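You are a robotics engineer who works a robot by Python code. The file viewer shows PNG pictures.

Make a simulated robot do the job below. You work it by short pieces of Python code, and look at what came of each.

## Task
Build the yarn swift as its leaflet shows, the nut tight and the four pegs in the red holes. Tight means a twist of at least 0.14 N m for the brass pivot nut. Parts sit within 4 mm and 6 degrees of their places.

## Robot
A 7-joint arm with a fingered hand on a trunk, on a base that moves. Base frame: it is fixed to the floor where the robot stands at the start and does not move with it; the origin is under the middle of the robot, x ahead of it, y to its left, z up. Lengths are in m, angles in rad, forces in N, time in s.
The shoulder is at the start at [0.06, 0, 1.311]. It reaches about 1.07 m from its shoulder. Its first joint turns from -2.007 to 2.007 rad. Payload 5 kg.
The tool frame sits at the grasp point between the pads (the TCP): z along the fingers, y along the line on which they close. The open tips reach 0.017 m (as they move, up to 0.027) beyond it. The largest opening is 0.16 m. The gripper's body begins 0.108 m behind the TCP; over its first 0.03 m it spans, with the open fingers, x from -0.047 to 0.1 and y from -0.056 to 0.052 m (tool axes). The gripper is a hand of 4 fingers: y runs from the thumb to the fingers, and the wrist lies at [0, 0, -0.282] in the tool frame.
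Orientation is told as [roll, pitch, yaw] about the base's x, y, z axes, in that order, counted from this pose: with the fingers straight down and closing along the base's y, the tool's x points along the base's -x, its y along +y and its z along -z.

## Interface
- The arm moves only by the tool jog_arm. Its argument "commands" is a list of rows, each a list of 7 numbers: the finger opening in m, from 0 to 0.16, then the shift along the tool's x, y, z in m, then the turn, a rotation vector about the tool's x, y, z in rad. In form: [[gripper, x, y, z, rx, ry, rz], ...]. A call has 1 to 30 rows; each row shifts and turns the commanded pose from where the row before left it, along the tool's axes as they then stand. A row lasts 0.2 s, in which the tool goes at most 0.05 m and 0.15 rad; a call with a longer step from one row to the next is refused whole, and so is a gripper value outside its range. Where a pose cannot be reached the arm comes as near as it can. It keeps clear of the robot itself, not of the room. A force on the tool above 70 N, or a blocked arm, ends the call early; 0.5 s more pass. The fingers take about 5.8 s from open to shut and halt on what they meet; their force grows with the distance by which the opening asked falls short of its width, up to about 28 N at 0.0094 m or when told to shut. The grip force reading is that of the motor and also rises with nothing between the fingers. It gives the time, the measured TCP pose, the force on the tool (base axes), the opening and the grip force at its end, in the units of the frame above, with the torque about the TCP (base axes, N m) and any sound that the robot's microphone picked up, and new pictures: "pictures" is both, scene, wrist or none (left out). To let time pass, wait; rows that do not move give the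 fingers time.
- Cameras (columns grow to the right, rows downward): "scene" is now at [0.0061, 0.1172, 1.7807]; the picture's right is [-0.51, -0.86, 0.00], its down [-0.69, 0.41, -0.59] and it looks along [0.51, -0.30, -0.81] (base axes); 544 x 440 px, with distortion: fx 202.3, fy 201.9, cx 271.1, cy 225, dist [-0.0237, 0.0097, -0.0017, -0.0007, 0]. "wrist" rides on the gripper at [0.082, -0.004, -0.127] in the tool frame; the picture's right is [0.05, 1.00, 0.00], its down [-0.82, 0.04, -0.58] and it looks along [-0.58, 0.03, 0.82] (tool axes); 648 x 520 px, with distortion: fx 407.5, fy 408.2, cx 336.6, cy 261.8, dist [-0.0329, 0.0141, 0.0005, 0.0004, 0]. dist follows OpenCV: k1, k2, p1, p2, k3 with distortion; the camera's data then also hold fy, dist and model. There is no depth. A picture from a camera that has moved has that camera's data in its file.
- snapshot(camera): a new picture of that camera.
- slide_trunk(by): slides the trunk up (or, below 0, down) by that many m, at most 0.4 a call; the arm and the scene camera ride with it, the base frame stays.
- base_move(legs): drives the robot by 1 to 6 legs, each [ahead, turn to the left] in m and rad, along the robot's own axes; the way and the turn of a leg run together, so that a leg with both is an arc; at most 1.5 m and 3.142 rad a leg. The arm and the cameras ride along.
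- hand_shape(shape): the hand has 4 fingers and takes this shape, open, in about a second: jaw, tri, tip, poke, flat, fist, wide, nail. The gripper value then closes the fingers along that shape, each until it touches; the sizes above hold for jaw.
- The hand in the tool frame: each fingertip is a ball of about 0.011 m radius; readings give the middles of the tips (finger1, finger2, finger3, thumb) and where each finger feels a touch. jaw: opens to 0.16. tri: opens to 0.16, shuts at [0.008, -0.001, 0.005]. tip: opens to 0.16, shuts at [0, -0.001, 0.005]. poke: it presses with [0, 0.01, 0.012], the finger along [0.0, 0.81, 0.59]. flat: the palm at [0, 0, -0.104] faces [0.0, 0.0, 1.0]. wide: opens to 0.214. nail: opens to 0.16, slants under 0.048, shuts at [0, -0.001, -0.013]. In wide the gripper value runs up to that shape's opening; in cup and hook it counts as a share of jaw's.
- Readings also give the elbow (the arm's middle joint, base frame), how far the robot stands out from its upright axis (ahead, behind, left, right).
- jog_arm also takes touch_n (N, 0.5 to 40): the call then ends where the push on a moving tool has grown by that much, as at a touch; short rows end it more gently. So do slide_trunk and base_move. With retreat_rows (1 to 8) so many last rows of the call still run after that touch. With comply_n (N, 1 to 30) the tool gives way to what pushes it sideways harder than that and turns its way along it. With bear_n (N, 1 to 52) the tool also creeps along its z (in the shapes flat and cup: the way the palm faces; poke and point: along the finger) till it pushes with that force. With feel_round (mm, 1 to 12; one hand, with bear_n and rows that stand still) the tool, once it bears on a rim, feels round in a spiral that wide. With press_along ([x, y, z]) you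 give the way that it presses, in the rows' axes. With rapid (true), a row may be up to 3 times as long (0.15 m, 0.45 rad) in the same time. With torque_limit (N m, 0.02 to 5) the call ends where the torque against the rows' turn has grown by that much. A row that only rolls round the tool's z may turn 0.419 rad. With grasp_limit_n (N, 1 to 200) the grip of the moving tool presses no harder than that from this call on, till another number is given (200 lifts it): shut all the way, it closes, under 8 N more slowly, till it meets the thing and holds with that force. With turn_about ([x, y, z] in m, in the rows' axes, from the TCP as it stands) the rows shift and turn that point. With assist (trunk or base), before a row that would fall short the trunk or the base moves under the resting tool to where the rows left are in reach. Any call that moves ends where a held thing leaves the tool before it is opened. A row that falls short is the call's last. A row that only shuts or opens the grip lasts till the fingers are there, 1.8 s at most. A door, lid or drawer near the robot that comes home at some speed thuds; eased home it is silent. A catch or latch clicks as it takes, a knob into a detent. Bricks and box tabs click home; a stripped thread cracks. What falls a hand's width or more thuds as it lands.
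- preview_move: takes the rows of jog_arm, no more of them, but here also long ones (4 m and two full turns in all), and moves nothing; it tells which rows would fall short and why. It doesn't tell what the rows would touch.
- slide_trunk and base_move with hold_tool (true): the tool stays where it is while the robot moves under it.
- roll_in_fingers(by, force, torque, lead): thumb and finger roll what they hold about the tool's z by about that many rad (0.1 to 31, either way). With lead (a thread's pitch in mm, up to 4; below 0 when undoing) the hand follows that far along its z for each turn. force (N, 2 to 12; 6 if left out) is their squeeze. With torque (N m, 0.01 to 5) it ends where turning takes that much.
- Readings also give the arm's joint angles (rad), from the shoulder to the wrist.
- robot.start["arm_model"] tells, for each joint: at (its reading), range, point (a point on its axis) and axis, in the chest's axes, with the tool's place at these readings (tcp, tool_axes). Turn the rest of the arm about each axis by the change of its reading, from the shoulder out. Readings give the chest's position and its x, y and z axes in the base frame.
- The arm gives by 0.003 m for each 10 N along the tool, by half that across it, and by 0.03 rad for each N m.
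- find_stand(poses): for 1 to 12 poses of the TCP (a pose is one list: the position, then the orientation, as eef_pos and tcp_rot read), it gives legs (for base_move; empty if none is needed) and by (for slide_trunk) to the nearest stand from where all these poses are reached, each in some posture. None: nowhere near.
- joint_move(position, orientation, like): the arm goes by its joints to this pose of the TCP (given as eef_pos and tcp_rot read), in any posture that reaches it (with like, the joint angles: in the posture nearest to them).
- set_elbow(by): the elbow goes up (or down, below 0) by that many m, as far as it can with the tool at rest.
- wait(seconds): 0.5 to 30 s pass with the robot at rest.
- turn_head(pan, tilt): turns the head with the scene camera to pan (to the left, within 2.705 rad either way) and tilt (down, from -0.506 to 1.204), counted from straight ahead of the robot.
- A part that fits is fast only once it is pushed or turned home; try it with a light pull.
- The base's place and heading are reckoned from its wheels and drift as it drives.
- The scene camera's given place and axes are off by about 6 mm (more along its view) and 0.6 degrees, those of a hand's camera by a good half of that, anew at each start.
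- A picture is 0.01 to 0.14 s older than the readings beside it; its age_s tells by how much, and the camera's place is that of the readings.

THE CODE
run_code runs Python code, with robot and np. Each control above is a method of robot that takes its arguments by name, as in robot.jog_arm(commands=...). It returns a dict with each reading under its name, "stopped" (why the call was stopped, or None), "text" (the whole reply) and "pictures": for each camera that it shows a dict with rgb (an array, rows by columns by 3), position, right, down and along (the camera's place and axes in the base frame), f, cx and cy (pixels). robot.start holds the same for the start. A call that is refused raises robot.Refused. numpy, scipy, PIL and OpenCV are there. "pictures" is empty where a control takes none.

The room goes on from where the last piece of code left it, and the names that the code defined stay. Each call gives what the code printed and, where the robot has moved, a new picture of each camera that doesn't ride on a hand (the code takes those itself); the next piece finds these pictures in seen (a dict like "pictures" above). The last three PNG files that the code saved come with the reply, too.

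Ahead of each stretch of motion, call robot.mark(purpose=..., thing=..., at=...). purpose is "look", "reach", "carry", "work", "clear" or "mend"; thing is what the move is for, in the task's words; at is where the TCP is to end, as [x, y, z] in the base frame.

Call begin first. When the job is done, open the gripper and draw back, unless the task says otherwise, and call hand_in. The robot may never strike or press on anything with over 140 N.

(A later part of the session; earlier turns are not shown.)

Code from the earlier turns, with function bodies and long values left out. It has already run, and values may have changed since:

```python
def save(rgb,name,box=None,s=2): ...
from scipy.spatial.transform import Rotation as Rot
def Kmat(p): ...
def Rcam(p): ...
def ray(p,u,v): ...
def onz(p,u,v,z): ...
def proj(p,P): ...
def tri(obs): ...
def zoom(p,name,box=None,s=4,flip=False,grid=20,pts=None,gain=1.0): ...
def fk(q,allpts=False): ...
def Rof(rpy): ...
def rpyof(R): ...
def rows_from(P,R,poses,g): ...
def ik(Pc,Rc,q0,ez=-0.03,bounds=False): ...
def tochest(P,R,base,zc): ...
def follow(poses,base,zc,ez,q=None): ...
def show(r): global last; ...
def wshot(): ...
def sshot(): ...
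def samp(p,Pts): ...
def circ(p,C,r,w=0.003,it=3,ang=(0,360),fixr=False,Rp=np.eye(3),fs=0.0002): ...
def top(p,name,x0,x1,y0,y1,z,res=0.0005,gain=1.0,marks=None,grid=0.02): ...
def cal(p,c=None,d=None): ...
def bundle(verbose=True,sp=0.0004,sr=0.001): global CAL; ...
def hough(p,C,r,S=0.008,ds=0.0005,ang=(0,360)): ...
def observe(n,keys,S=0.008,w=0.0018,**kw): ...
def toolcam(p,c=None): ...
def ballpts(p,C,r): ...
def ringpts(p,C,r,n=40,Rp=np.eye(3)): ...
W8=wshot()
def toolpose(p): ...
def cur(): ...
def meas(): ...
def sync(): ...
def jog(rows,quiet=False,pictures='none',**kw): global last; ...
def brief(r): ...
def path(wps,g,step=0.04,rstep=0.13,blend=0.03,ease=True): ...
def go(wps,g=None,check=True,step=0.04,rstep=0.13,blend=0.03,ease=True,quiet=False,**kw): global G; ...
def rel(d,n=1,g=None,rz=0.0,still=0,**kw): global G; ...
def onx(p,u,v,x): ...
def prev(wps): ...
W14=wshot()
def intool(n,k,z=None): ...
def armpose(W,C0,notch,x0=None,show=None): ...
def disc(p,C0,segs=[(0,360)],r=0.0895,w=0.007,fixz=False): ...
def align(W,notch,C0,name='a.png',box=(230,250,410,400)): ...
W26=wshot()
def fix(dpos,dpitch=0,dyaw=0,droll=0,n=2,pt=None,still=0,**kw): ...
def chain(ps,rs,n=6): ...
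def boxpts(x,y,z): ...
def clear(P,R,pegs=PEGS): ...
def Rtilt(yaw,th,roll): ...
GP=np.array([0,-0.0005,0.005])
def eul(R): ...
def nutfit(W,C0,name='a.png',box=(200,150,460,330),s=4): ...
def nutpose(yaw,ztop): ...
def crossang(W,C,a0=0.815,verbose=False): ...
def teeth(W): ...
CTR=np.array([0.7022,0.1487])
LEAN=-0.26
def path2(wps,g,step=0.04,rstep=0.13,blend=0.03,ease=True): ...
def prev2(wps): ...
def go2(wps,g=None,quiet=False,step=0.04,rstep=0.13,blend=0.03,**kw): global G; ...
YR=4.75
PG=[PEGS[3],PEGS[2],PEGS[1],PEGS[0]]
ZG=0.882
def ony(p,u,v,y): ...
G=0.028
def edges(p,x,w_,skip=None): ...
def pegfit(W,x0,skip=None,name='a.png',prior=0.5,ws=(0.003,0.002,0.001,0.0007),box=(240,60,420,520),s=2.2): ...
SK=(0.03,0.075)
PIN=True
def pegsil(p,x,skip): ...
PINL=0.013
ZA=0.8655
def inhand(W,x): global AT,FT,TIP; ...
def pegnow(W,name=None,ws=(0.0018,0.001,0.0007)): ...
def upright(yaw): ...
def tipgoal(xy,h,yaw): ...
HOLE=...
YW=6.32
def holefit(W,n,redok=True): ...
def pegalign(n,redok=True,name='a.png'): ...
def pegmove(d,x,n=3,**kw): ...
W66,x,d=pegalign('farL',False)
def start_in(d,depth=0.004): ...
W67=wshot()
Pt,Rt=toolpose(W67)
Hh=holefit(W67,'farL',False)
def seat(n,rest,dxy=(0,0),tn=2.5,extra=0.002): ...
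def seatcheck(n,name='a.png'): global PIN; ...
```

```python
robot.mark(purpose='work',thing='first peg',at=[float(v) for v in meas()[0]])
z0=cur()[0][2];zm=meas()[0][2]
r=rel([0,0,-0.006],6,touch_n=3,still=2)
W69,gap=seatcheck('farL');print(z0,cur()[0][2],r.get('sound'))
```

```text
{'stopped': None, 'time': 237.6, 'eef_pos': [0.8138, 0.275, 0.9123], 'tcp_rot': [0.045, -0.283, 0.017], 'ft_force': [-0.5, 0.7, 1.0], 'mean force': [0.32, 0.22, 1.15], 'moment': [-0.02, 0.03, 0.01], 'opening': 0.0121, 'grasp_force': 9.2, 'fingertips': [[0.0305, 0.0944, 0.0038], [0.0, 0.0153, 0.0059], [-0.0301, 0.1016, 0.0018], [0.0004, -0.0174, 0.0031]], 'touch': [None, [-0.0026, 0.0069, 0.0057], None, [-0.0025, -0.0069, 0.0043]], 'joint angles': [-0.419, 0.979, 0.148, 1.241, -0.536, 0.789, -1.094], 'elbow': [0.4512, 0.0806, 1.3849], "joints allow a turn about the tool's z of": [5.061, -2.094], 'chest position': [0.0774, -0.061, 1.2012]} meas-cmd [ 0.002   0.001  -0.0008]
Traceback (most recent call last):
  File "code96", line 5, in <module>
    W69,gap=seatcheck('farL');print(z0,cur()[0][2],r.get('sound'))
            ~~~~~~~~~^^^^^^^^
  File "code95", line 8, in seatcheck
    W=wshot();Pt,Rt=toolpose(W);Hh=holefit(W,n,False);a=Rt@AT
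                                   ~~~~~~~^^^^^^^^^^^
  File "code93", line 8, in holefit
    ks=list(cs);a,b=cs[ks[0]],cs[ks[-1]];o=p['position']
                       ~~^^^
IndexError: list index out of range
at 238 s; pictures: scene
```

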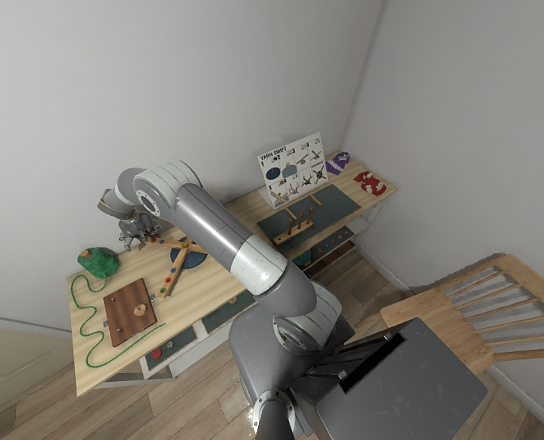

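```python
zoom(wshot(),'b.png',(270,70,390,200),5,flip=True,gain=1.2,grid=10)
r=rel([0,0,0.0068],3,still=2)
W69,gap=seatcheck('farL')
```

```text
{'stopped': None, 'time': 238.7, 'eef_pos': [0.814, 0.272, 0.9187], 'tcp_rot': [0.043, -0.279, 0.019], 'ft_force': [-0.7, 0.5, -0.2], 'mean force': [0.21, -0.14, 0.27], 'moment': [-0.02, -0.02, 0.0], 'opening': 0.0121, 'grasp_force': 8.2, 'fingertips': [[0.0305, 0.0944, 0.0038], [0.0, 0.0153, 0.0059], [-0.0301, 0.1016, 0.0018], [0.0004, -0.0174, 0.0031]], 'touch': [None, [-0.0024, 0.0068, 0.0068], None, [-0.0023, -0.008, 0.0036]], 'joint angles': [-0.417, 0.967, 0.15, 1.244, -0.536, 0.799, -1.103], 'elbow': [0.4485, 0.0785, 1.3884], "joints allow a turn about the tool's z of": [5.061, -2.094], 'chest position': [0.0775, -0.0609, 1.2012]} meas-cmd [ 0.0022 -0.002  -0.0012]
hole [0.8169 0.272  0.8642] ['b', 'g'] ring r [np.float64(0.01243), np.float64(0.01235)] arm dir 0.8169
peg foot [0.8165 0.2718 0.8641] tilt [-0.0052  0.001 ] n 74 res 0.25 axis-grip [-0.0002  0.0015] foot in tool [ 0.0135 -0.0011  0.0527] axis in tool [-0.2689  0.0422 -0.9623]
collar - hole [-0.0004 -0.0002 -0.0001]
at 239 s; pictures: scene, b.png, a.png
```

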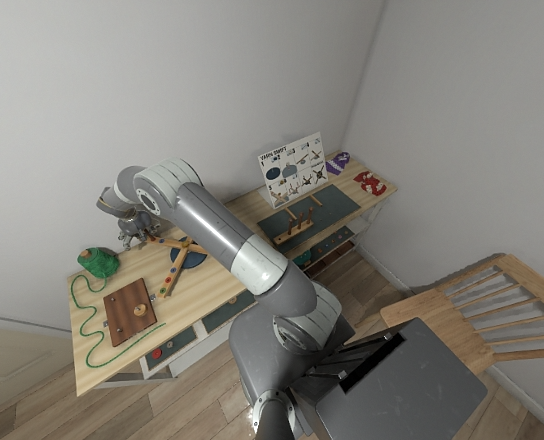

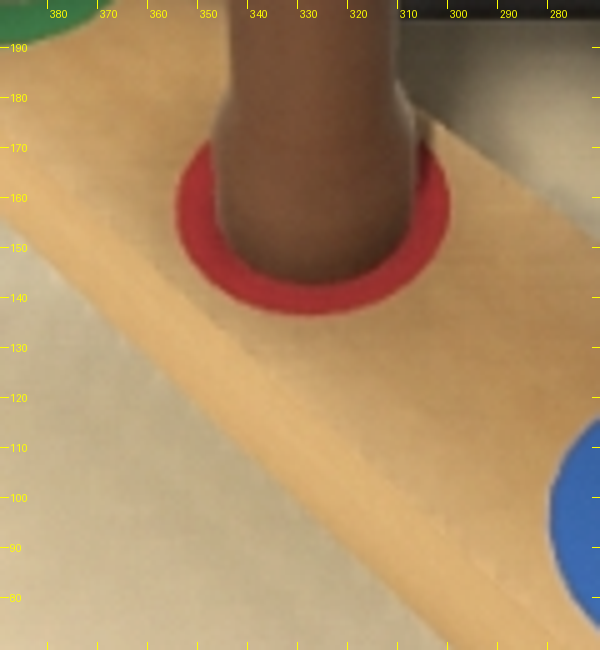

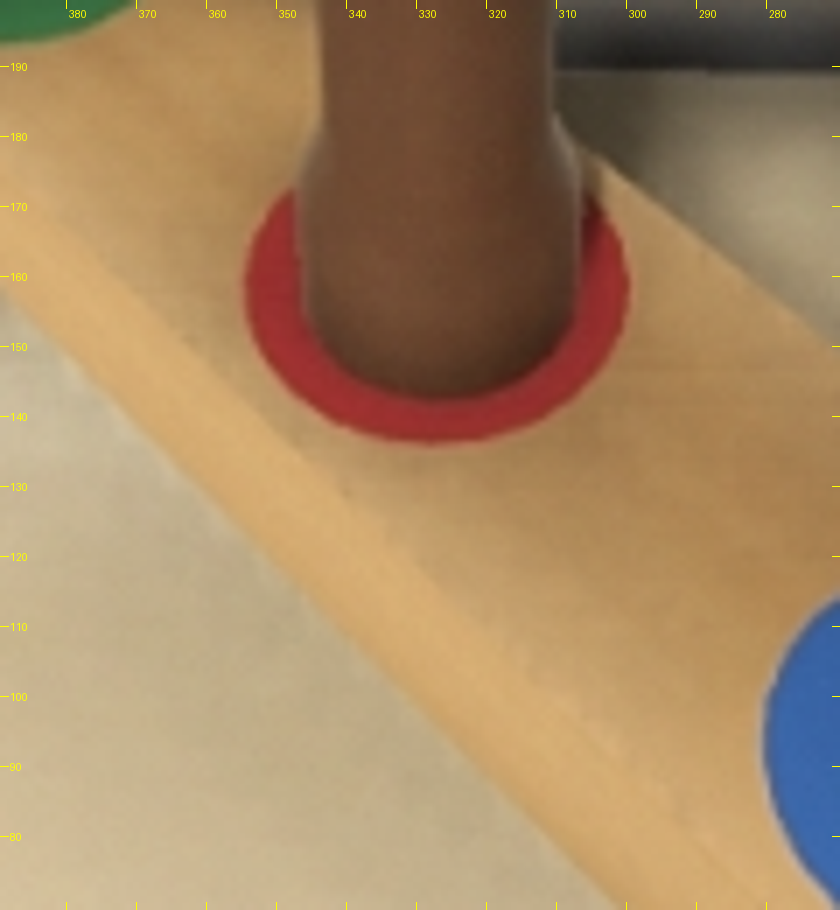

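```python
robot.mark(purpose='clear',thing='first peg',at=[0.745,0.265,0.94])
r=rel([0,0,0],1,g=0.034,quiet=True)
P,R=cur();g0=P+R@GP
r=go2([(g0+[-0.035,-0.001,0.005],(6.31,LEAN,0.03)),(g0+[-0.075,-0.008,0.025],(6.31,LEAN,0.0))],step=0.03,quiet=True)
W70=wshot();zoom(W70,'b.png',None,1.3,flip=True)
def to_peg(i,via,name):
    global PIN
    robot.mark(purpose='reach',thing=name,at=[float(PG[i][0]),float(PG[i][1]),0.887])
    go2(via+[([PG[i][0]-0.002,PG[i][1]+0.11,0.90],(YR,LEAN,0)),([PG[i][0]+0.001,PG[i][1]+0.035,ZG],(YR,LEAN,0))],g=0.03)
    W=wshot();PIN=False;x,d=pegfit(W,np.r_[PG[i],0.8312,0,0],prior=20,ws=(0.004,0.003,0.002,0.001,0.0007));PIN=True
    return x,d
x,d=to_peg(1,[([0.68,0.13,0.96],(6.05,LEAN,0)),([0.57,-0.08,0.945],(5.0,LEAN,0))],'second peg')
```

```text
{'stopped': None, 'time': 245.8, 'eef_pos': [0.5223, -0.2746, 0.8867], 'tcp_rot': [-0.003, -0.257, -1.541], 'ft_force': [0.3, 0.0, 0.1], 'moment': [0.03, 0.0, 0.0], 'opening': 0.0289, 'grasp_force': 0.0, 'fingertips': [[0.0303, 0.1248, -0.0151], [-0.0006, 0.0247, 0.0058], [-0.03, 0.1217, -0.0119], [-0.0001, -0.0269, 0.0042]], 'joint angles': [0.028, 0.571, -0.34, 2.239, -0.302, 0.319, -0.222], 'elbow': [0.3749, -0.0844, 1.5072], "joints allow a turn about the tool's z of": [4.712, -3.491], 'chest position': [0.0775, -0.0614, 1.2012]} meas-cmd [-0.0026  0.0016 -0.0001]
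peg foot [ 0.5246 -0.3129  0.8318] tilt [ 0.0009 -0.0054] n 102 res 0.2 axis-grip [ 0.0037 -0.0358] foot in tool [-0.0217  0.0023  0.0625] axis in tool [-0.2579 -0.0031 -0.9662]
at 246 s; pictures: scene, b.png, a.png
```

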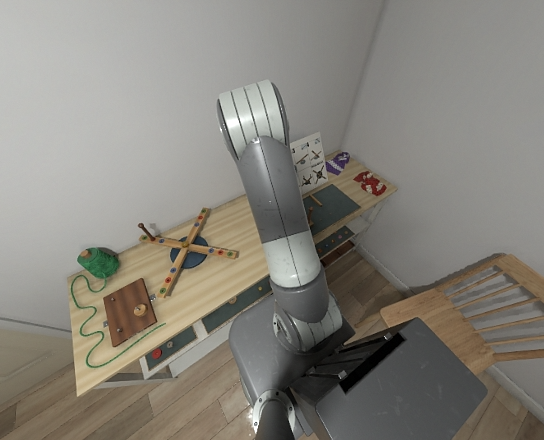

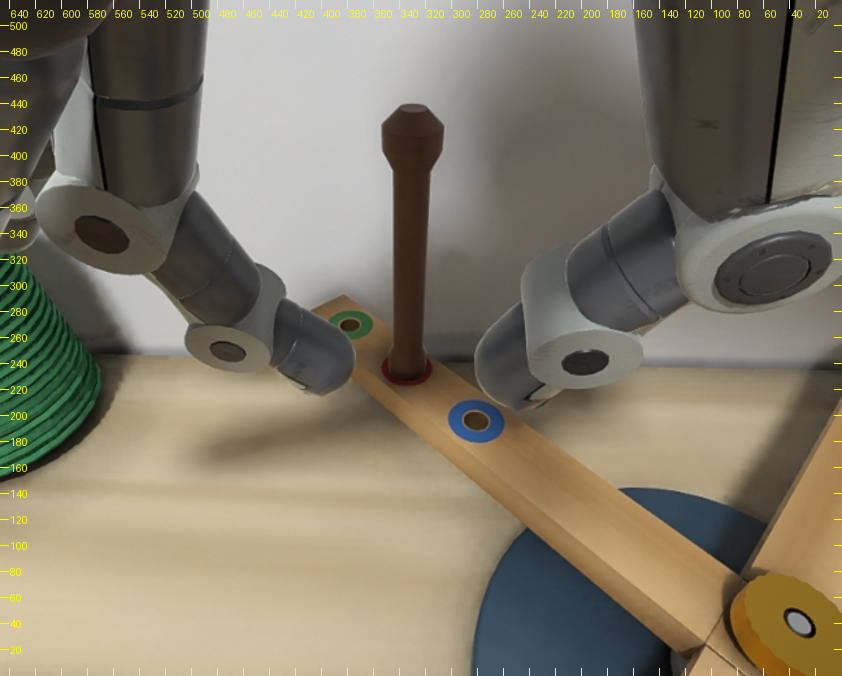

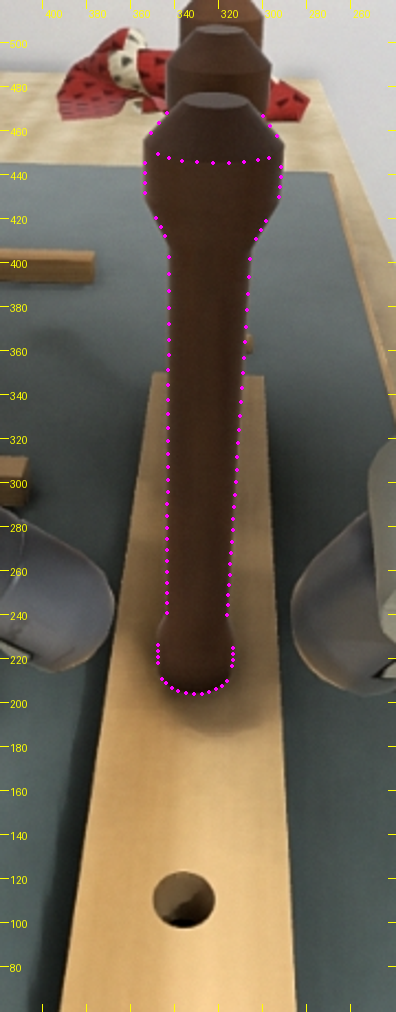

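```python
def take_peg(i,x,d,name,n):
    global PIN,G
    P,R=cur();d=d.copy();d[0]-=0.0006;d[1]=0.5*(d[1]+x[1]-(P+R@GP)[1])+0.0003
    G=0.027;jog(rows_from(P,R,[(P+d*t,R) for t in (0.15,0.45,0.75,0.93,1)],G),quiet=True)
    PIN=False;x,d=pegfit(wshot(),np.r_[x[:3],0,0],name=None,prior=20)
    if np.linalg.norm(d[:2])>0.0025:
        rel(d*0.8,1,still=1,quiet=True);x,d=pegfit(wshot(),np.r_[x[:3],0,0],name=None,prior=20)
    r=rel([0,0,0],1,g=0.0,still=3,grasp_limit_n=9)
    assert 0.010<r['opening']<0.016 and r['grasp_force']>5
    W=wshot();x,d=pegfit(W,x,SK,name=None);inhand(W,x);PIN=True
    robot.mark(purpose='carry',thing=name,at=[float(HOLE[n][0]),float(HOLE[n][1]),0.92])
    P,R=cur();r=jog(rows_from(P,R,[(P+[0,0,z],R) for z in (0.003,0.008,0.014,0.021,0.030,0.04)],G),quiet=True);print(r['ft_force'],r['grasp_force'],r['stopped'])
    return pegnow(wshot(),'a.png')
x,tip=take_peg(1,x,d,'second peg','farR')
```

```text
peg foot [ 0.5238 -0.3112  0.8315] tilt [ 0.0025 -0.0019] n 104 res 0.19 axis-grip [0.0016 0.0003] foot in tool [0.0129 0.0012 0.0526] axis in tool [-0.2558 -0.0021 -0.9667]
{'stopped': None, 'time': 249.2, 'eef_pos': [0.5254, -0.3107, 0.8855], 'tcp_rot': [-0.001, -0.258, -1.541], 'ft_force': [0.4, 0.3, 0.1], 'mean force': [0.09, 0.01, 0.14], 'moment': [0.01, 0.0, 0.0], 'opening': 0.0091, 'grasp_force': 9.0, 'fingertips': [[0.0301, 0.1001, 0.0027], [0.0003, 0.0143, 0.0056], [-0.0305, 0.1036, 0.0003], [0.0004, -0.0165, 0.004]], 'touch': [None, [-0.0018, 0.0064, 0.0072], None, [-0.0019, -0.0063, 0.0041]], 'joint angles': [0.131, 0.588, -0.314, 2.196, -0.309, 0.325, -0.293], 'elbow': [0.3792, -0.1099, 1.5035], "joints allow a turn about the tool's z of": [4.887, -3.316], 'chest position': [0.0775, -0.0612, 1.2012]} meas-cmd [-0.0026  0.0008 -0.0013]
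Traceback (most recent call last):
  File "code99", line 15, in <module>
    x,tip=take_peg(1,x,d,'second peg','farR')
          ~~~~~~~~^^^^^^^^^^^^^^^^^^^^^^^^^^^
  File "code99", line 10, in take_peg
    assert 0.010<r['opening']<0.016 and r['grasp_force']>5
           ^^^^^^^^^^^^^^^^^^^^^^^^^^^^^^^^^^^^^^^^^^^^^^^
AssertionError
at 249 s; pictures: scene
```

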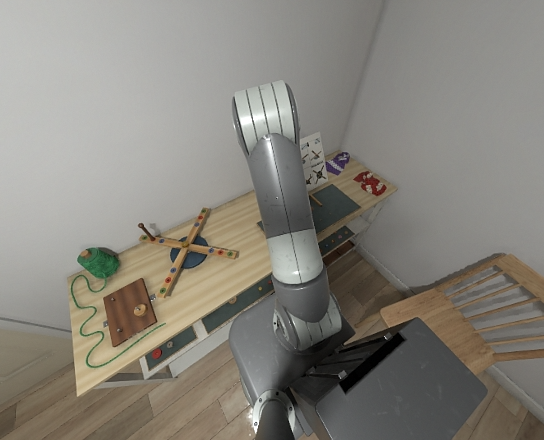

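```python
PIN=False;W=wshot();x,d=pegfit(W,np.r_[0.5238,-0.3112,0.8315,0.02,0],SK,name='b.png');inhand(W,x);PIN=True
assert np.linalg.norm(d[:2])<0.003
def draw_out(name,n):
    robot.mark(purpose='carry',thing=name,at=[float(HOLE[n][0]),float(HOLE[n][1]),0.92])
    P,R=cur();r=jog(rows_from(P,R,[(P+[0,0,z],R) for z in (0.003,0.008,0.014,0.021,0.030,0.04)],G),quiet=True);print(r['ft_force'],r['grasp_force'],r['stopped'])
    return pegnow(wshot(),'a.png')
x,tip=draw_out('second peg','farR')
```

```text
peg foot [ 0.5229 -0.3113  0.8319] tilt [ 0.013  -0.0058] n 73 res 0.26 axis-grip [0.0012 0.    ] foot in tool [0.0127 0.0003 0.0522] axis in tool [-0.2603  0.0089 -0.9656]
[0.4, 0.3, -0.7] 9.1 None
peg foot [ 0.5233 -0.3107  0.8733] tilt [ 0.0215 -0.0038] n 88 res 0.22 axis-grip [0.0012 0.0002] foot in tool [ 0.0127 -0.0003  0.052 ] axis in tool [-0.2581  0.0195 -0.9662]
at 251 s; pictures: scene, b.png, a.png
```

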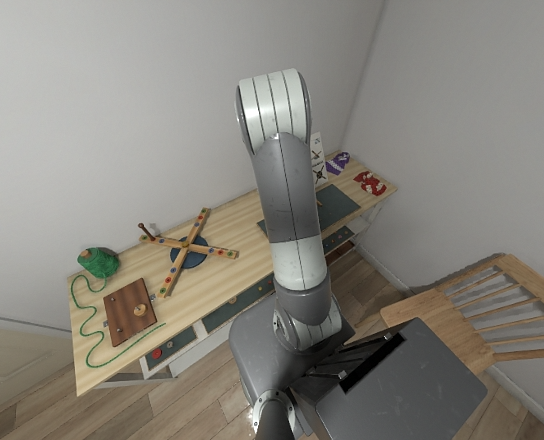

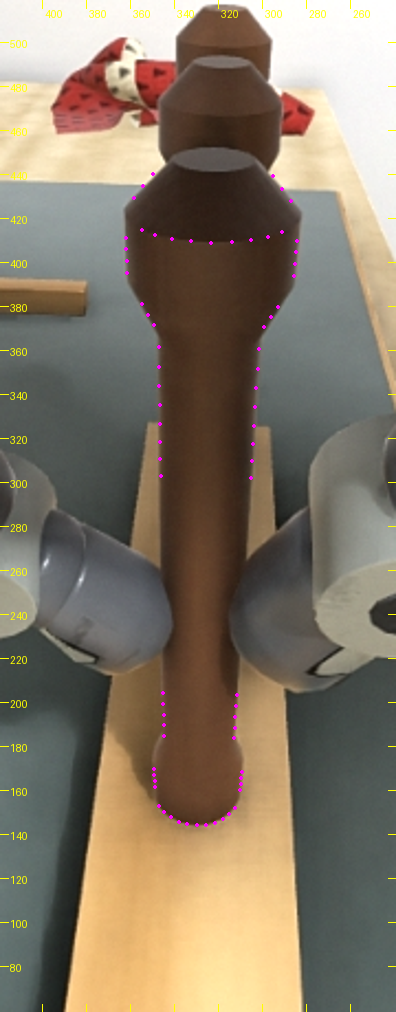

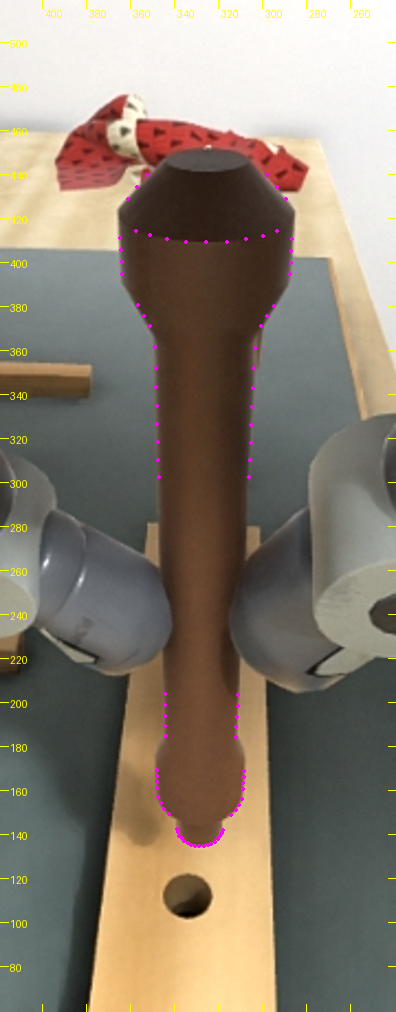

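```python
g,e=tipgoal(HOLE['farR']+[-0.001,0],0.023,YW)
P,R=cur();g0=P+R@GP
r=go2([([g0[0]+0.015,g0[1]+0.055,0.97],upright(4.95)),([0.73,-0.04,0.98],upright(6.2)),(g+[-0.025,-0.015,0.018],e),(g,e)])
W71,x,d=pegalign('farR',name='b.png')
assert np.linalg.norm(d[:2])<0.009
r=pegmove(d*[0.9,0.9,1]+[0,0,0.003],x,4,quiet=True)
W72,x,d=pegalign('farR',False)
```

```text
{'stopped': None, 'time': 254.8, 'eef_pos': [0.8249, 0.0308, 0.955], 'tcp_rot': [0.021, -0.259, 0.026], 'ft_force': [-0.1, -0.5, 0.7], 'moment': [0.02, 0.01, 0.0], 'opening': 0.009, 'grasp_force': 8.9, 'fingertips': [[0.0296, 0.0938, 0.0049], [0.0003, 0.0143, 0.0056], [-0.0294, 0.0941, 0.0047], [0.0004, -0.0165, 0.004]], 'touch': [None, [-0.0022, 0.007, 0.0058], None, [-0.0015, -0.0075, 0.0046]], 'joint angles': [0.023, 0.784, 0.251, 1.508, -0.497, 0.726, -1.436], 'elbow': [0.4371, -0.0622, 1.4469], "joints allow a turn about the tool's z of": [5.585, -1.92], 'chest position': [0.0772, -0.0612, 1.2014]} meas-cmd [ 0.0004 -0.0012 -0.0001]
peg foot [0.8248 0.03   0.9022] tilt [0.007  0.0049] n 88 res 0.2 axis-grip [-0.      0.0012] foot in tool [ 0.0128 -0.0005  0.0522] axis in tool [-0.2606  0.0257 -0.9651]
hole [0.8228 0.0338 0.866 ] ['b', 'r', 'g'] ring r [np.float64(0.01239), np.float64(0.01237), np.float64(0.01236)] arm dir 0.826
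hole - tip [-0.002   0.0039 -0.0232]
peg foot [0.8225 0.0337 0.88  ] tilt [0.0072 0.004 ] n 86 res 0.26 axis-grip [-0.0008  0.0012] foot in tool [ 0.0141 -0.0005  0.052 ] axis in tool [-0.2729  0.0257 -0.9617]
hole [0.8241 0.0341 0.8653] ['b', 'g'] ring r [np.float64(0.01237), np.float64(0.01238)] arm dir 0.8246
hole - tip [ 0.0016  0.0005 -0.0017]
at 256 s; pictures: scene, b.png, a.png
```

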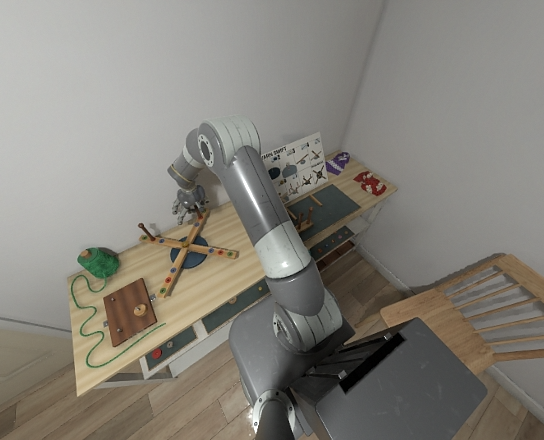

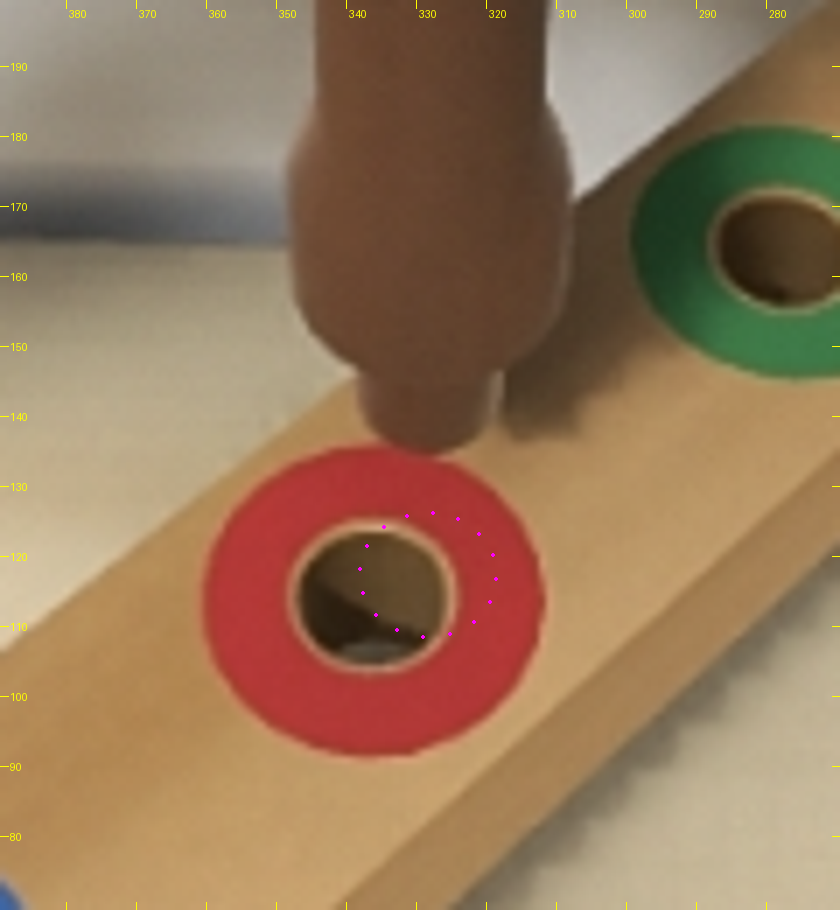

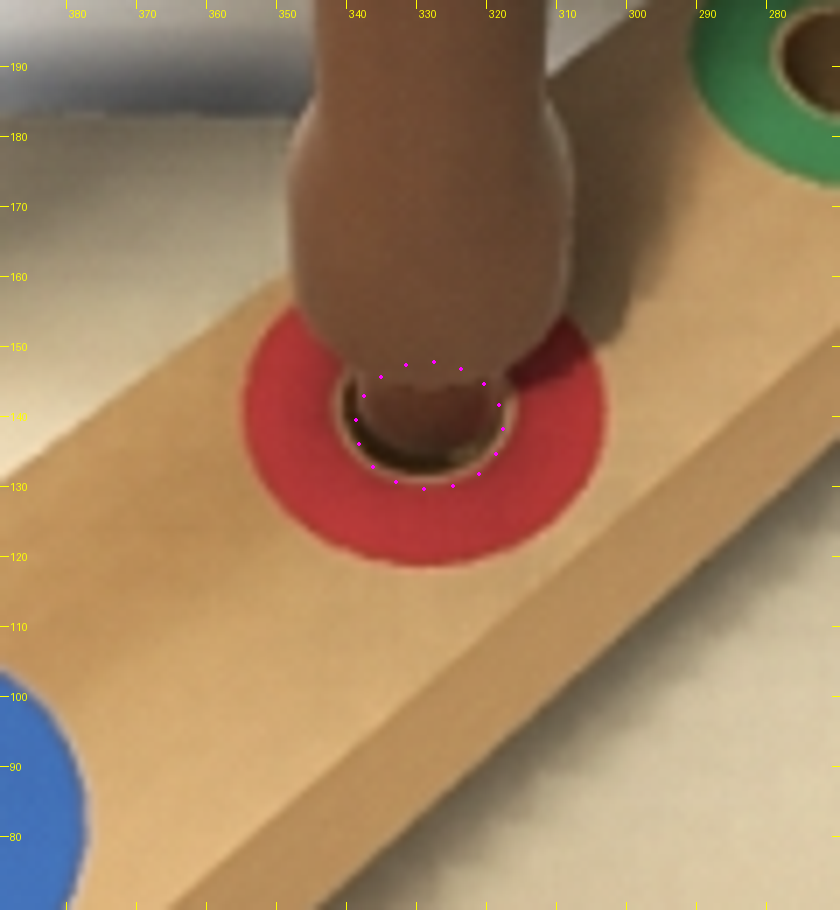

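```python
FT=np.array([0.0128,-0.0005,0.0522]);AT=np.array([-0.2606,0.0257,-0.9651]);pegnow(W71)
def offset(n,W=None,name='a.png'):
    W=wshot() if W is None else W
    Pt,Rt=toolpose(W);Hh=holefit(W,n,False);d=Hh-(Pt+Rt@TIP);print('hole - tip',d)
    zoom(W,name,(270,70,390,200),6,flip=True,gain=1.2,grid=10);return d
d=offset('farR',W72)
assert np.linalg.norm(d[:2])<0.0015
r=start_in(d)
d=offset('farR')
```

```text
peg foot [0.8248 0.03   0.9022] tilt [0.0068 0.0048] n 88 res 0.22 axis-grip [-0.0001  0.0013] foot in tool [ 0.0128 -0.0005  0.0522] axis in tool [-0.2604  0.0256 -0.9652]
hole [0.8241 0.0341 0.8653] ['b', 'g'] ring r [np.float64(0.01237), np.float64(0.01238)] arm dir 0.8246
hole - tip [ 0.0001  0.0004 -0.0019]
{'stopped': None, 'time': 257.2, 'eef_pos': [0.8223, 0.0343, 0.9261], 'tcp_rot': [0.023, -0.271, 0.024], 'ft_force': [-0.8, 0.4, -0.5], 'moment': [0.01, -0.01, -0.03], 'opening': 0.009, 'grasp_force': 9.1, 'fingertips': [[0.0296, 0.0938, 0.0049], [0.0003, 0.0143, 0.0056], [-0.0294, 0.0941, 0.0047], [0.0004, -0.0165, 0.004]], 'touch': [None, [-0.0017, 0.0067, 0.006], None, [-0.0012, -0.0075, 0.0049]], 'joint angles': [0.009, 0.817, 0.236, 1.534, -0.496, 0.642, -1.384], 'elbow': [0.4447, -0.0597, 1.4388], "joints allow a turn about the tool's z of": [5.585, -1.92], 'chest position': [0.0777, -0.061, 1.2014]} meas-cmd [-0.0001 -0.0013 -0.0029]
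hole [0.8246 0.0341 0.866 ] ['b', 'g'] ring r [np.float64(0.01238), np.float64(0.0124)] arm dir 0.825
hole - tip [-0.      0.      0.0052]
at 257 s; pictures: scene, a.png
```

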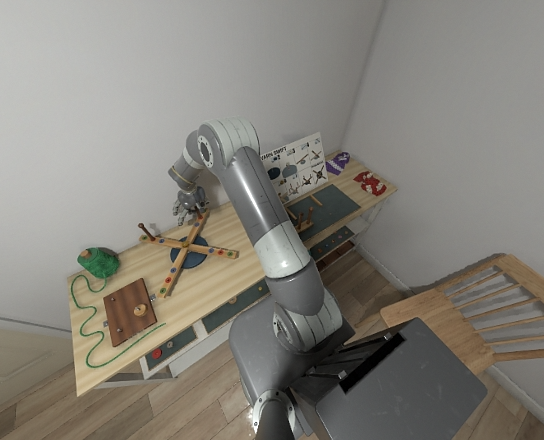

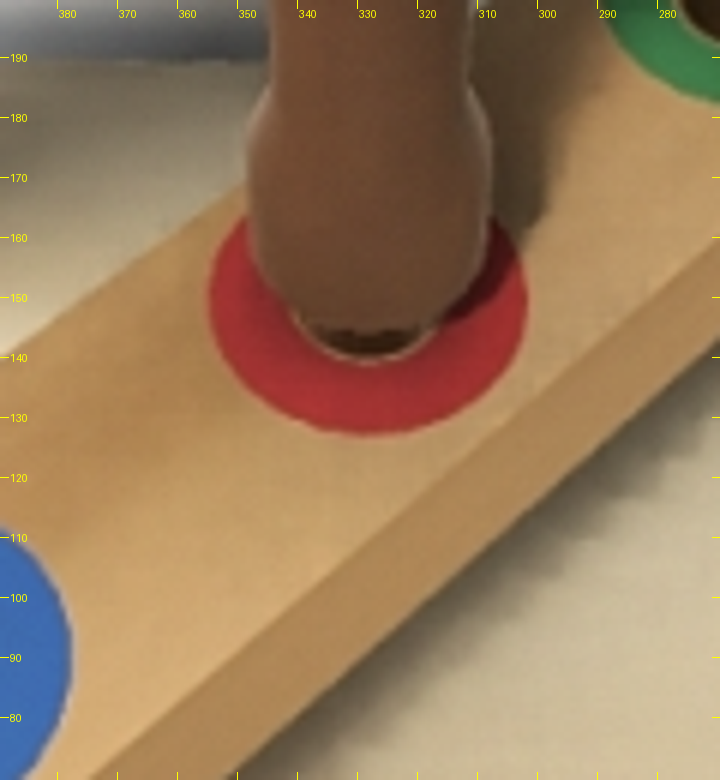

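```python
W73,gap=seat('farR',PINL-d[2],extra=0.0015)
```

```text
{'stopped': None, 'time': 258.9, 'eef_pos': [0.8232, 0.0356, 0.9177], 'tcp_rot': [0.023, -0.271, 0.024], 'ft_force': [-0.6, -0.3, 0.7], 'mean force': [0.24, -0.39, 0.14], 'moment': [0.0, -0.01, -0.01], 'opening': 0.009, 'grasp_force': 9.5, 'fingertips': [[0.0296, 0.0938, 0.0049], [0.0003, 0.0143, 0.0056], [-0.0294, 0.0941, 0.0047], [0.0004, -0.0165, 0.004]], 'touch': [None, [-0.002, 0.0073, 0.0054], None, [-0.0018, -0.0077, 0.0049]], 'joint angles': [0.003, 0.831, 0.23, 1.534, -0.496, 0.623, -1.374], 'elbow': [0.4487, -0.0568, 1.4332], "joints allow a turn about the tool's z of": [5.585, -1.92], 'chest position': [0.0776, -0.0611, 1.2014]} meas-cmd [ 0.0008  0.     -0.002 ]
code93:10: RuntimeWarning: invalid value encountered in divide
  Hh=cs['r'][0] if 'r' in cs else a[0]+(b[0]-a[0])*(0-a[1])/(b[1]-a[1])
hole [nan nan nan] ['b'] ring r [np.float64(0.0124)] arm dir 0.0
peg foot [0.8251 0.0346 0.8656] tilt [-0.0082  0.0062] n 73 res 0.3 axis-grip [0.0001 0.0011] foot in tool [ 0.0124 -0.0009  0.0523] axis in tool [-0.2576  0.0313 -0.9658]
collar - hole [nan nan nan]
at 259 s; pictures: scene, a.png
```

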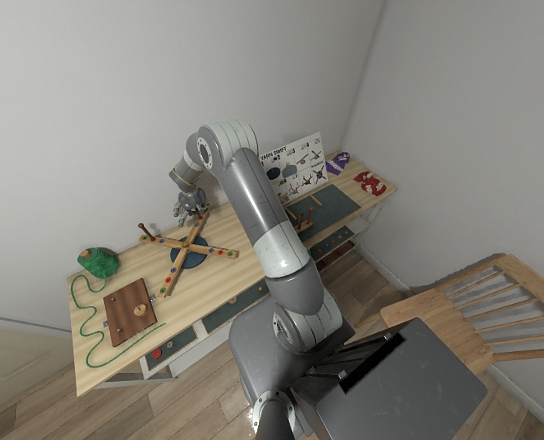

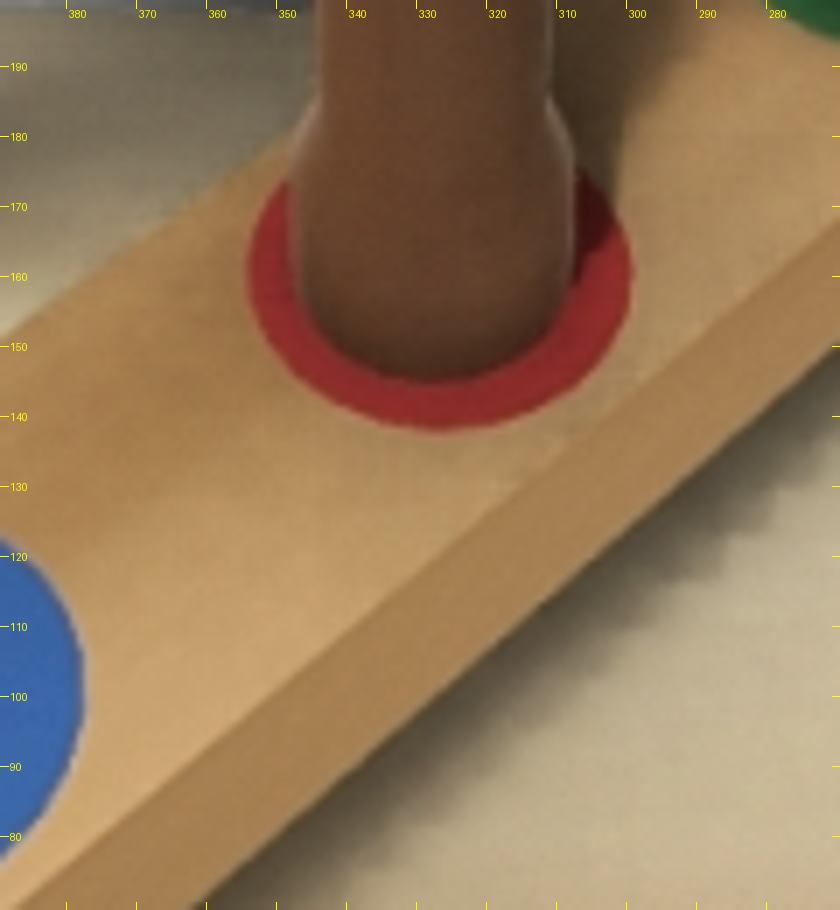

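```python
def holefit(W,n,redok=True):
    p=cal(W);u=(HOLE[n]-CTR)/0.17;cs={};o=p['position']
    for nm,s in (('b',-0.045),('r',0),('g',0.045)):
        Q=np.r_[HOLE[n]+u*s,ZA];ang=(0,360)
        if nm=='r' and not redok: a=np.degrees(np.arctan2(o[1]-Q[1],o[0]-Q[0]));ang=(a-110,a+110)
        c=circ(p,hough(p,Q,0.0123,0.008,ang=ang),0.0123,0.0015,ang=ang)
        if c['res']<0.00016 and abs(c['r']-0.0124)<0.0005: cs[nm]=(c['C'],s,c['r'])
    ks=list(cs);a,b=cs[ks[0]],cs[ks[-1]]
    k=(b[1]-a[1])/np.linalg.norm(b[0]-a[0]) if len(ks)>1 else 0.01238/a[2]
    Hh=cs['r'][0] if 'r' in cs else a[0]+(b[0]-a[0])*(0-a[1])/(b[1]-a[1])
    Hh=o+(Hh-o)*k;d=(b[0]-a[0])
    print('hole',Hh,ks,'ring r',[round(float(cs[q][2]*k),5) for q in ks],'arm dir',round(np.arctan2(d[1],d[0])%(np.pi/2),4));return Hh
W73,gap=seatcheck('farR')
assert abs(gap[2])<0.0015
robot.mark(purpose='clear',thing='second peg',at=[0.75,0.025,0.94])
r=rel([0,0,0],1,g=0.034,quiet=True)
P,R=cur();g0=P+R@GP
r=go2([(g0+[-0.035,-0.001,0.005],(6.31,LEAN,0.02)),(g0+[-0.075,-0.01,0.022],(6.31,LEAN,0.0))],step=0.03,quiet=True)
W74=wshot();zoom(W74,'b.png',None,1.3,flip=True)
x,d=to_peg(2,[([0.68,-0.05,0.945],(6.05,LEAN,0)),([0.565,-0.17,0.93],(5.05,LEAN,0))],'third peg')
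```

```text
hole [0.8258 0.0344 0.865 ] ['b', 'r', 'g'] ring r [0.01248, 0.01247, 0.01217] arm dir 0.8189
peg foot [0.8252 0.0346 0.8656] tilt [-0.0083  0.0065] n 73 res 0.25 axis-grip [0.0002 0.0011] foot in tool [ 0.0124 -0.0009  0.0523] axis in tool [-0.2575  0.0315 -0.9658]
collar - hole [-0.0006  0.0002  0.0005]
{'stopped': None, 'time': 265.9, 'eef_pos': [0.5256, -0.335, 0.8848], 'tcp_rot': [-0.004, -0.261, -1.539], 'ft_force': [0.2, 0.1, 0.3], 'moment': [0.0, -0.05, 0.02], 'opening': 0.0295, 'grasp_force': 0.0, 'fingertips': [[0.0294, 0.124, -0.0146], [0.0004, 0.0263, 0.0075], [-0.0297, 0.1247, -0.0146], [0.0004, -0.0278, 0.0041]], 'joint angles': [0.171, 0.609, -0.33, 2.157, -0.251, 0.33, -0.401], 'elbow': [0.3843, -0.1249, 1.4959], "joints allow a turn about the tool's z of": [4.887, -3.316], 'chest position': [0.0774, -0.0612, 1.2014]} meas-cmd [-0.0017  0.0022 -0.002 ]
peg foot [ 0.5258 -0.372   0.8325] tilt [ 0.0022 -0.0017] n 100 res 0.22 axis-grip [ 0.002  -0.0341] foot in tool [-0.0204  0.0008  0.061 ] axis in tool [-0.2591 -0.0041 -0.9659]
at 266 s; pictures: scene, b.png, a.png
```

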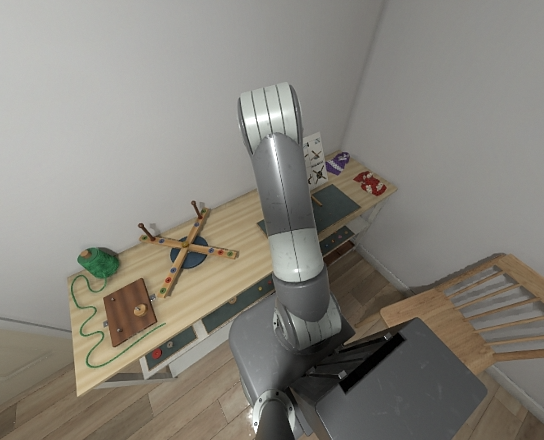

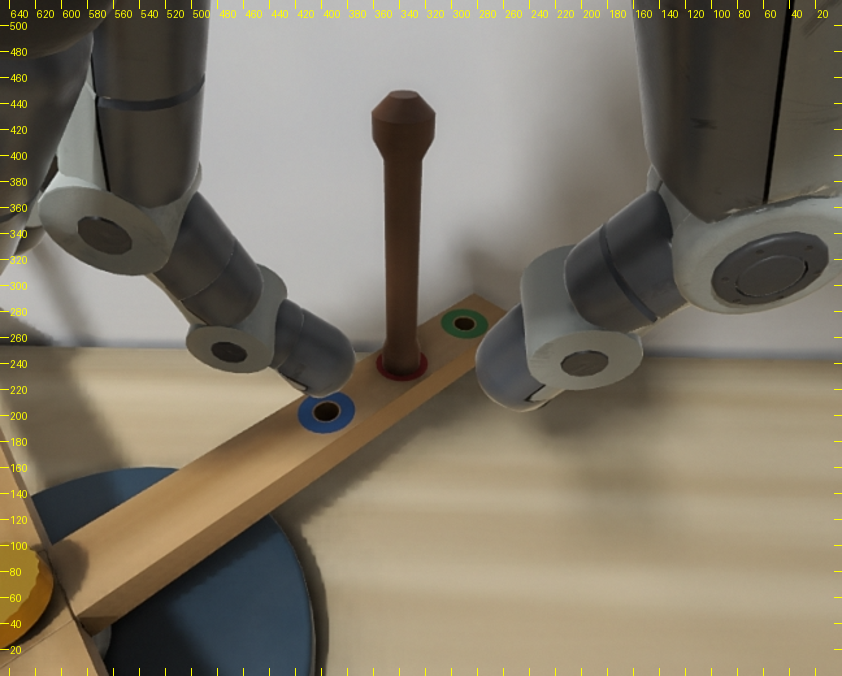

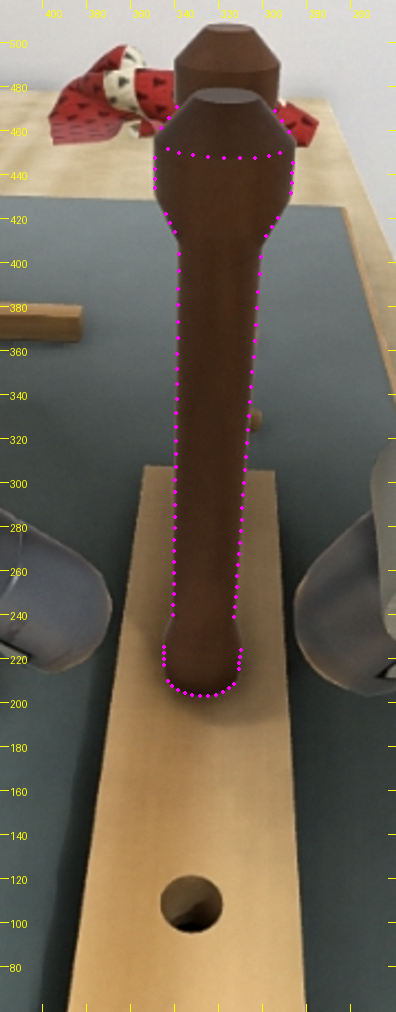

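```python
print('bobbin pin top',tri([(cal(W14),481,466),(cal(W8),429.5,490),(cal(W26),255,501)]))
def take_peg(i,x,d,name,n):
    global PIN,G
    P,R=cur();d=d.copy();d[1]=0.5*(d[1]+x[1]-(P+R@GP)[1])+0.0002
    G=0.026;jog(rows_from(P,R,[(P+d*t,R) for t in (0.15,0.45,0.75,0.93,1)],G),quiet=True)
    PIN=False;x,d=pegfit(wshot(),np.r_[x[:3],0,0],name=None,prior=20)
    if np.linalg.norm(d[:2])>0.0025:
        rel(d*0.8,1,still=1,quiet=True);x,d=pegfit(wshot(),np.r_[x[:3],0,0],name=None,prior=20)
    r=rel([0,0,0],1,g=0.0,still=3,grasp_limit_n=9)
    assert 0.007<r['opening']<0.016 and r['grasp_force']>5
    W=wshot();x,d=pegfit(W,x+[0,0,0,0.015,0],SK,name=None);inhand(W,x);PIN=True
    return draw_out(name,n)
x,tip=take_peg(2,x,d,'third peg','nearL')
```

```text
bobbin pin top (array([0.5274, 0.4025, 0.8659]), [array([-0.6, -0.6]), array([ 0.1, -0.9]), array([-0.3,  1.6])])
peg foot [ 0.5265 -0.3711  0.8315] tilt [ 0.0017 -0.0015] n 103 res 0.17 axis-grip [ 0.0023 -0.0009] foot in tool [0.0119 0.0019 0.0531] axis in tool [-0.258  -0.0026 -0.9661]
{'stopped': None, 'time': 269.2, 'eef_pos': [0.5261, -0.3683, 0.8858], 'tcp_rot': [-0.002, -0.263, -1.539], 'ft_force': [0.3, 0.0, 0.8], 'mean force': [0.23, 0.02, -0.03], 'moment': [-0.02, 0.01, 0.0], 'opening': 0.0085, 'grasp_force': 9.1, 'fingertips': [[0.0296, 0.1005, 0.0018], [0.0007, 0.0145, 0.0057], [-0.03, 0.1062, 0.0004], [-0.0001, -0.0163, 0.0037]], 'touch': [None, [-0.0004, 0.0075, 0.0055], None, [-0.0019, -0.0063, 0.0048]], 'joint angles': [0.264, 0.625, -0.302, 2.11, -0.258, 0.344, -0.468], 'elbow': [0.3804, -0.1446, 1.4971], "joints allow a turn about the tool's z of": [4.887, -3.142], 'chest position': [0.0775, -0.0612, 1.2014]} meas-cmd [-0.0032  0.0025 -0.001 ]
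peg foot [ 0.5259 -0.3706  0.8323] tilt [ 0.0143 -0.0119] n 72 res 0.21 axis-grip [ 0.0022 -0.0009] foot in tool [0.0121 0.0012 0.0521] axis in tool [-0.2688  0.0102 -0.9633]
[0.0, 1.1, -0.7] 8.6 None
peg foot [ 0.5239 -0.3716  0.8729] tilt [ 0.0312 -0.0075] n 87 res 0.18 axis-grip [ 0.0021 -0.0005] foot in tool [0.0123 0.0003 0.0517] axis in tool [-0.2648  0.0273 -0.9645]
at 271 s; pictures: scene, a.png
```

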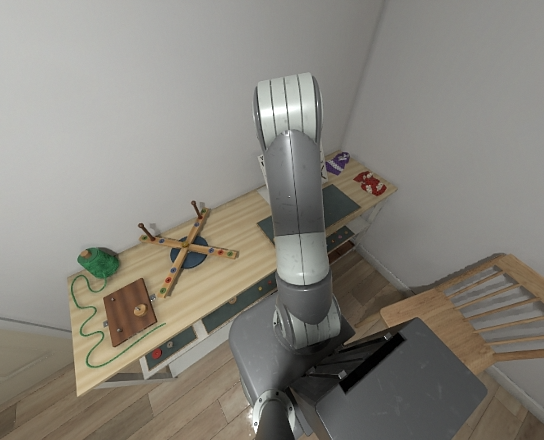

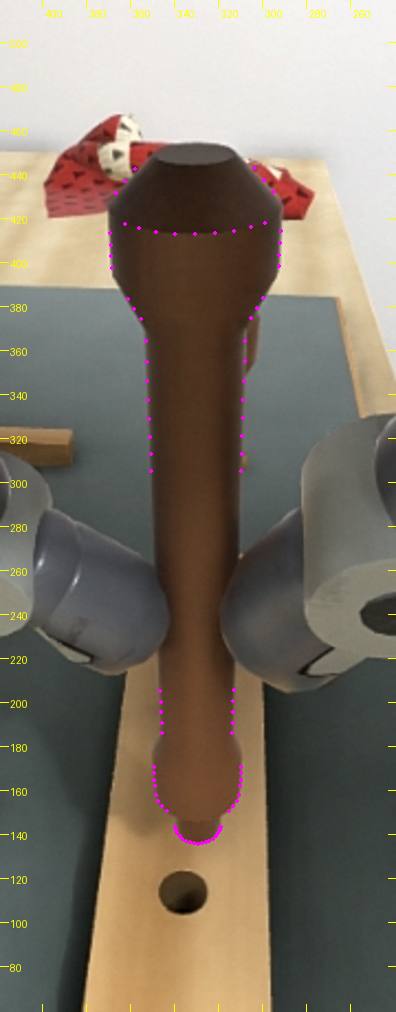

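```python
g,e=tipgoal(HOLE['nearL']+[-0.001,0.001],0.024,6.25)
P,R=cur();g0=P+R@GP
r=go2([([g0[0]+0.005,g0[1]+0.06,0.968],upright(4.85)),([0.565,0.10,0.98],upright(6.0)),(g+[-0.003,-0.03,0.018],e),(g,e)])
W75,x,d=pegalign('nearL',name='b.png')
assert np.linalg.norm(d[:2])<0.009
r=pegmove(d*[0.9,0.9,1]+[0,0,0.003],x,4,quiet=True)
d=offset('nearL')
```

```text
{'stopped': None, 'time': 275.0, 'eef_pos': [0.5758, 0.2674, 0.9547], 'tcp_rot': [0.027, -0.264, -0.049], 'ft_force': [0.7, 0.0, -0.1], 'moment': [0.01, -0.01, 0.03], 'opening': 0.0085, 'grasp_force': 8.7, 'fingertips': [[0.0303, 0.0981, 0.0042], [0.0007, 0.0145, 0.0057], [-0.0307, 0.096, 0.004], [-0.0001, -0.0163, 0.0037]], 'touch': [None, [-0.0012, 0.0073, 0.0052], None, [-0.0021, -0.0062, 0.0045]], 'joint angles': [-0.654, 0.517, 0.103, 1.991, -0.625, 0.55, -0.525], 'elbow': [0.3152, 0.0772, 1.5187], "joints allow a turn about the tool's z of": [5.236, -2.793], 'chest position': [0.0775, -0.0608, 1.2014]} meas-cmd [ 0.0009  0.0035 -0.0009]
peg foot [0.5778 0.2666 0.9017] tilt [0.004  0.0084] n 88 res 0.14 axis-grip [0.0003 0.0021] foot in tool [0.0124 0.0002 0.0514] axis in tool [-0.2622  0.0312 -0.9646]
hole [0.5735 0.2629 0.866 ] ['b', 'r', 'g'] ring r [0.01236, 0.01237, 0.01237] arm dir 0.8282
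hole - tip [-0.0042 -0.0036 -0.0227]
hole [0.574  0.2647 0.866 ] ['b', 'r', 'g'] ring r [0.01232, 0.0124, 0.0124] arm dir 0.8276
hole - tip [-0.0002  0.0023 -0.0041]
at 276 s; pictures: scene, b.png, a.png
```

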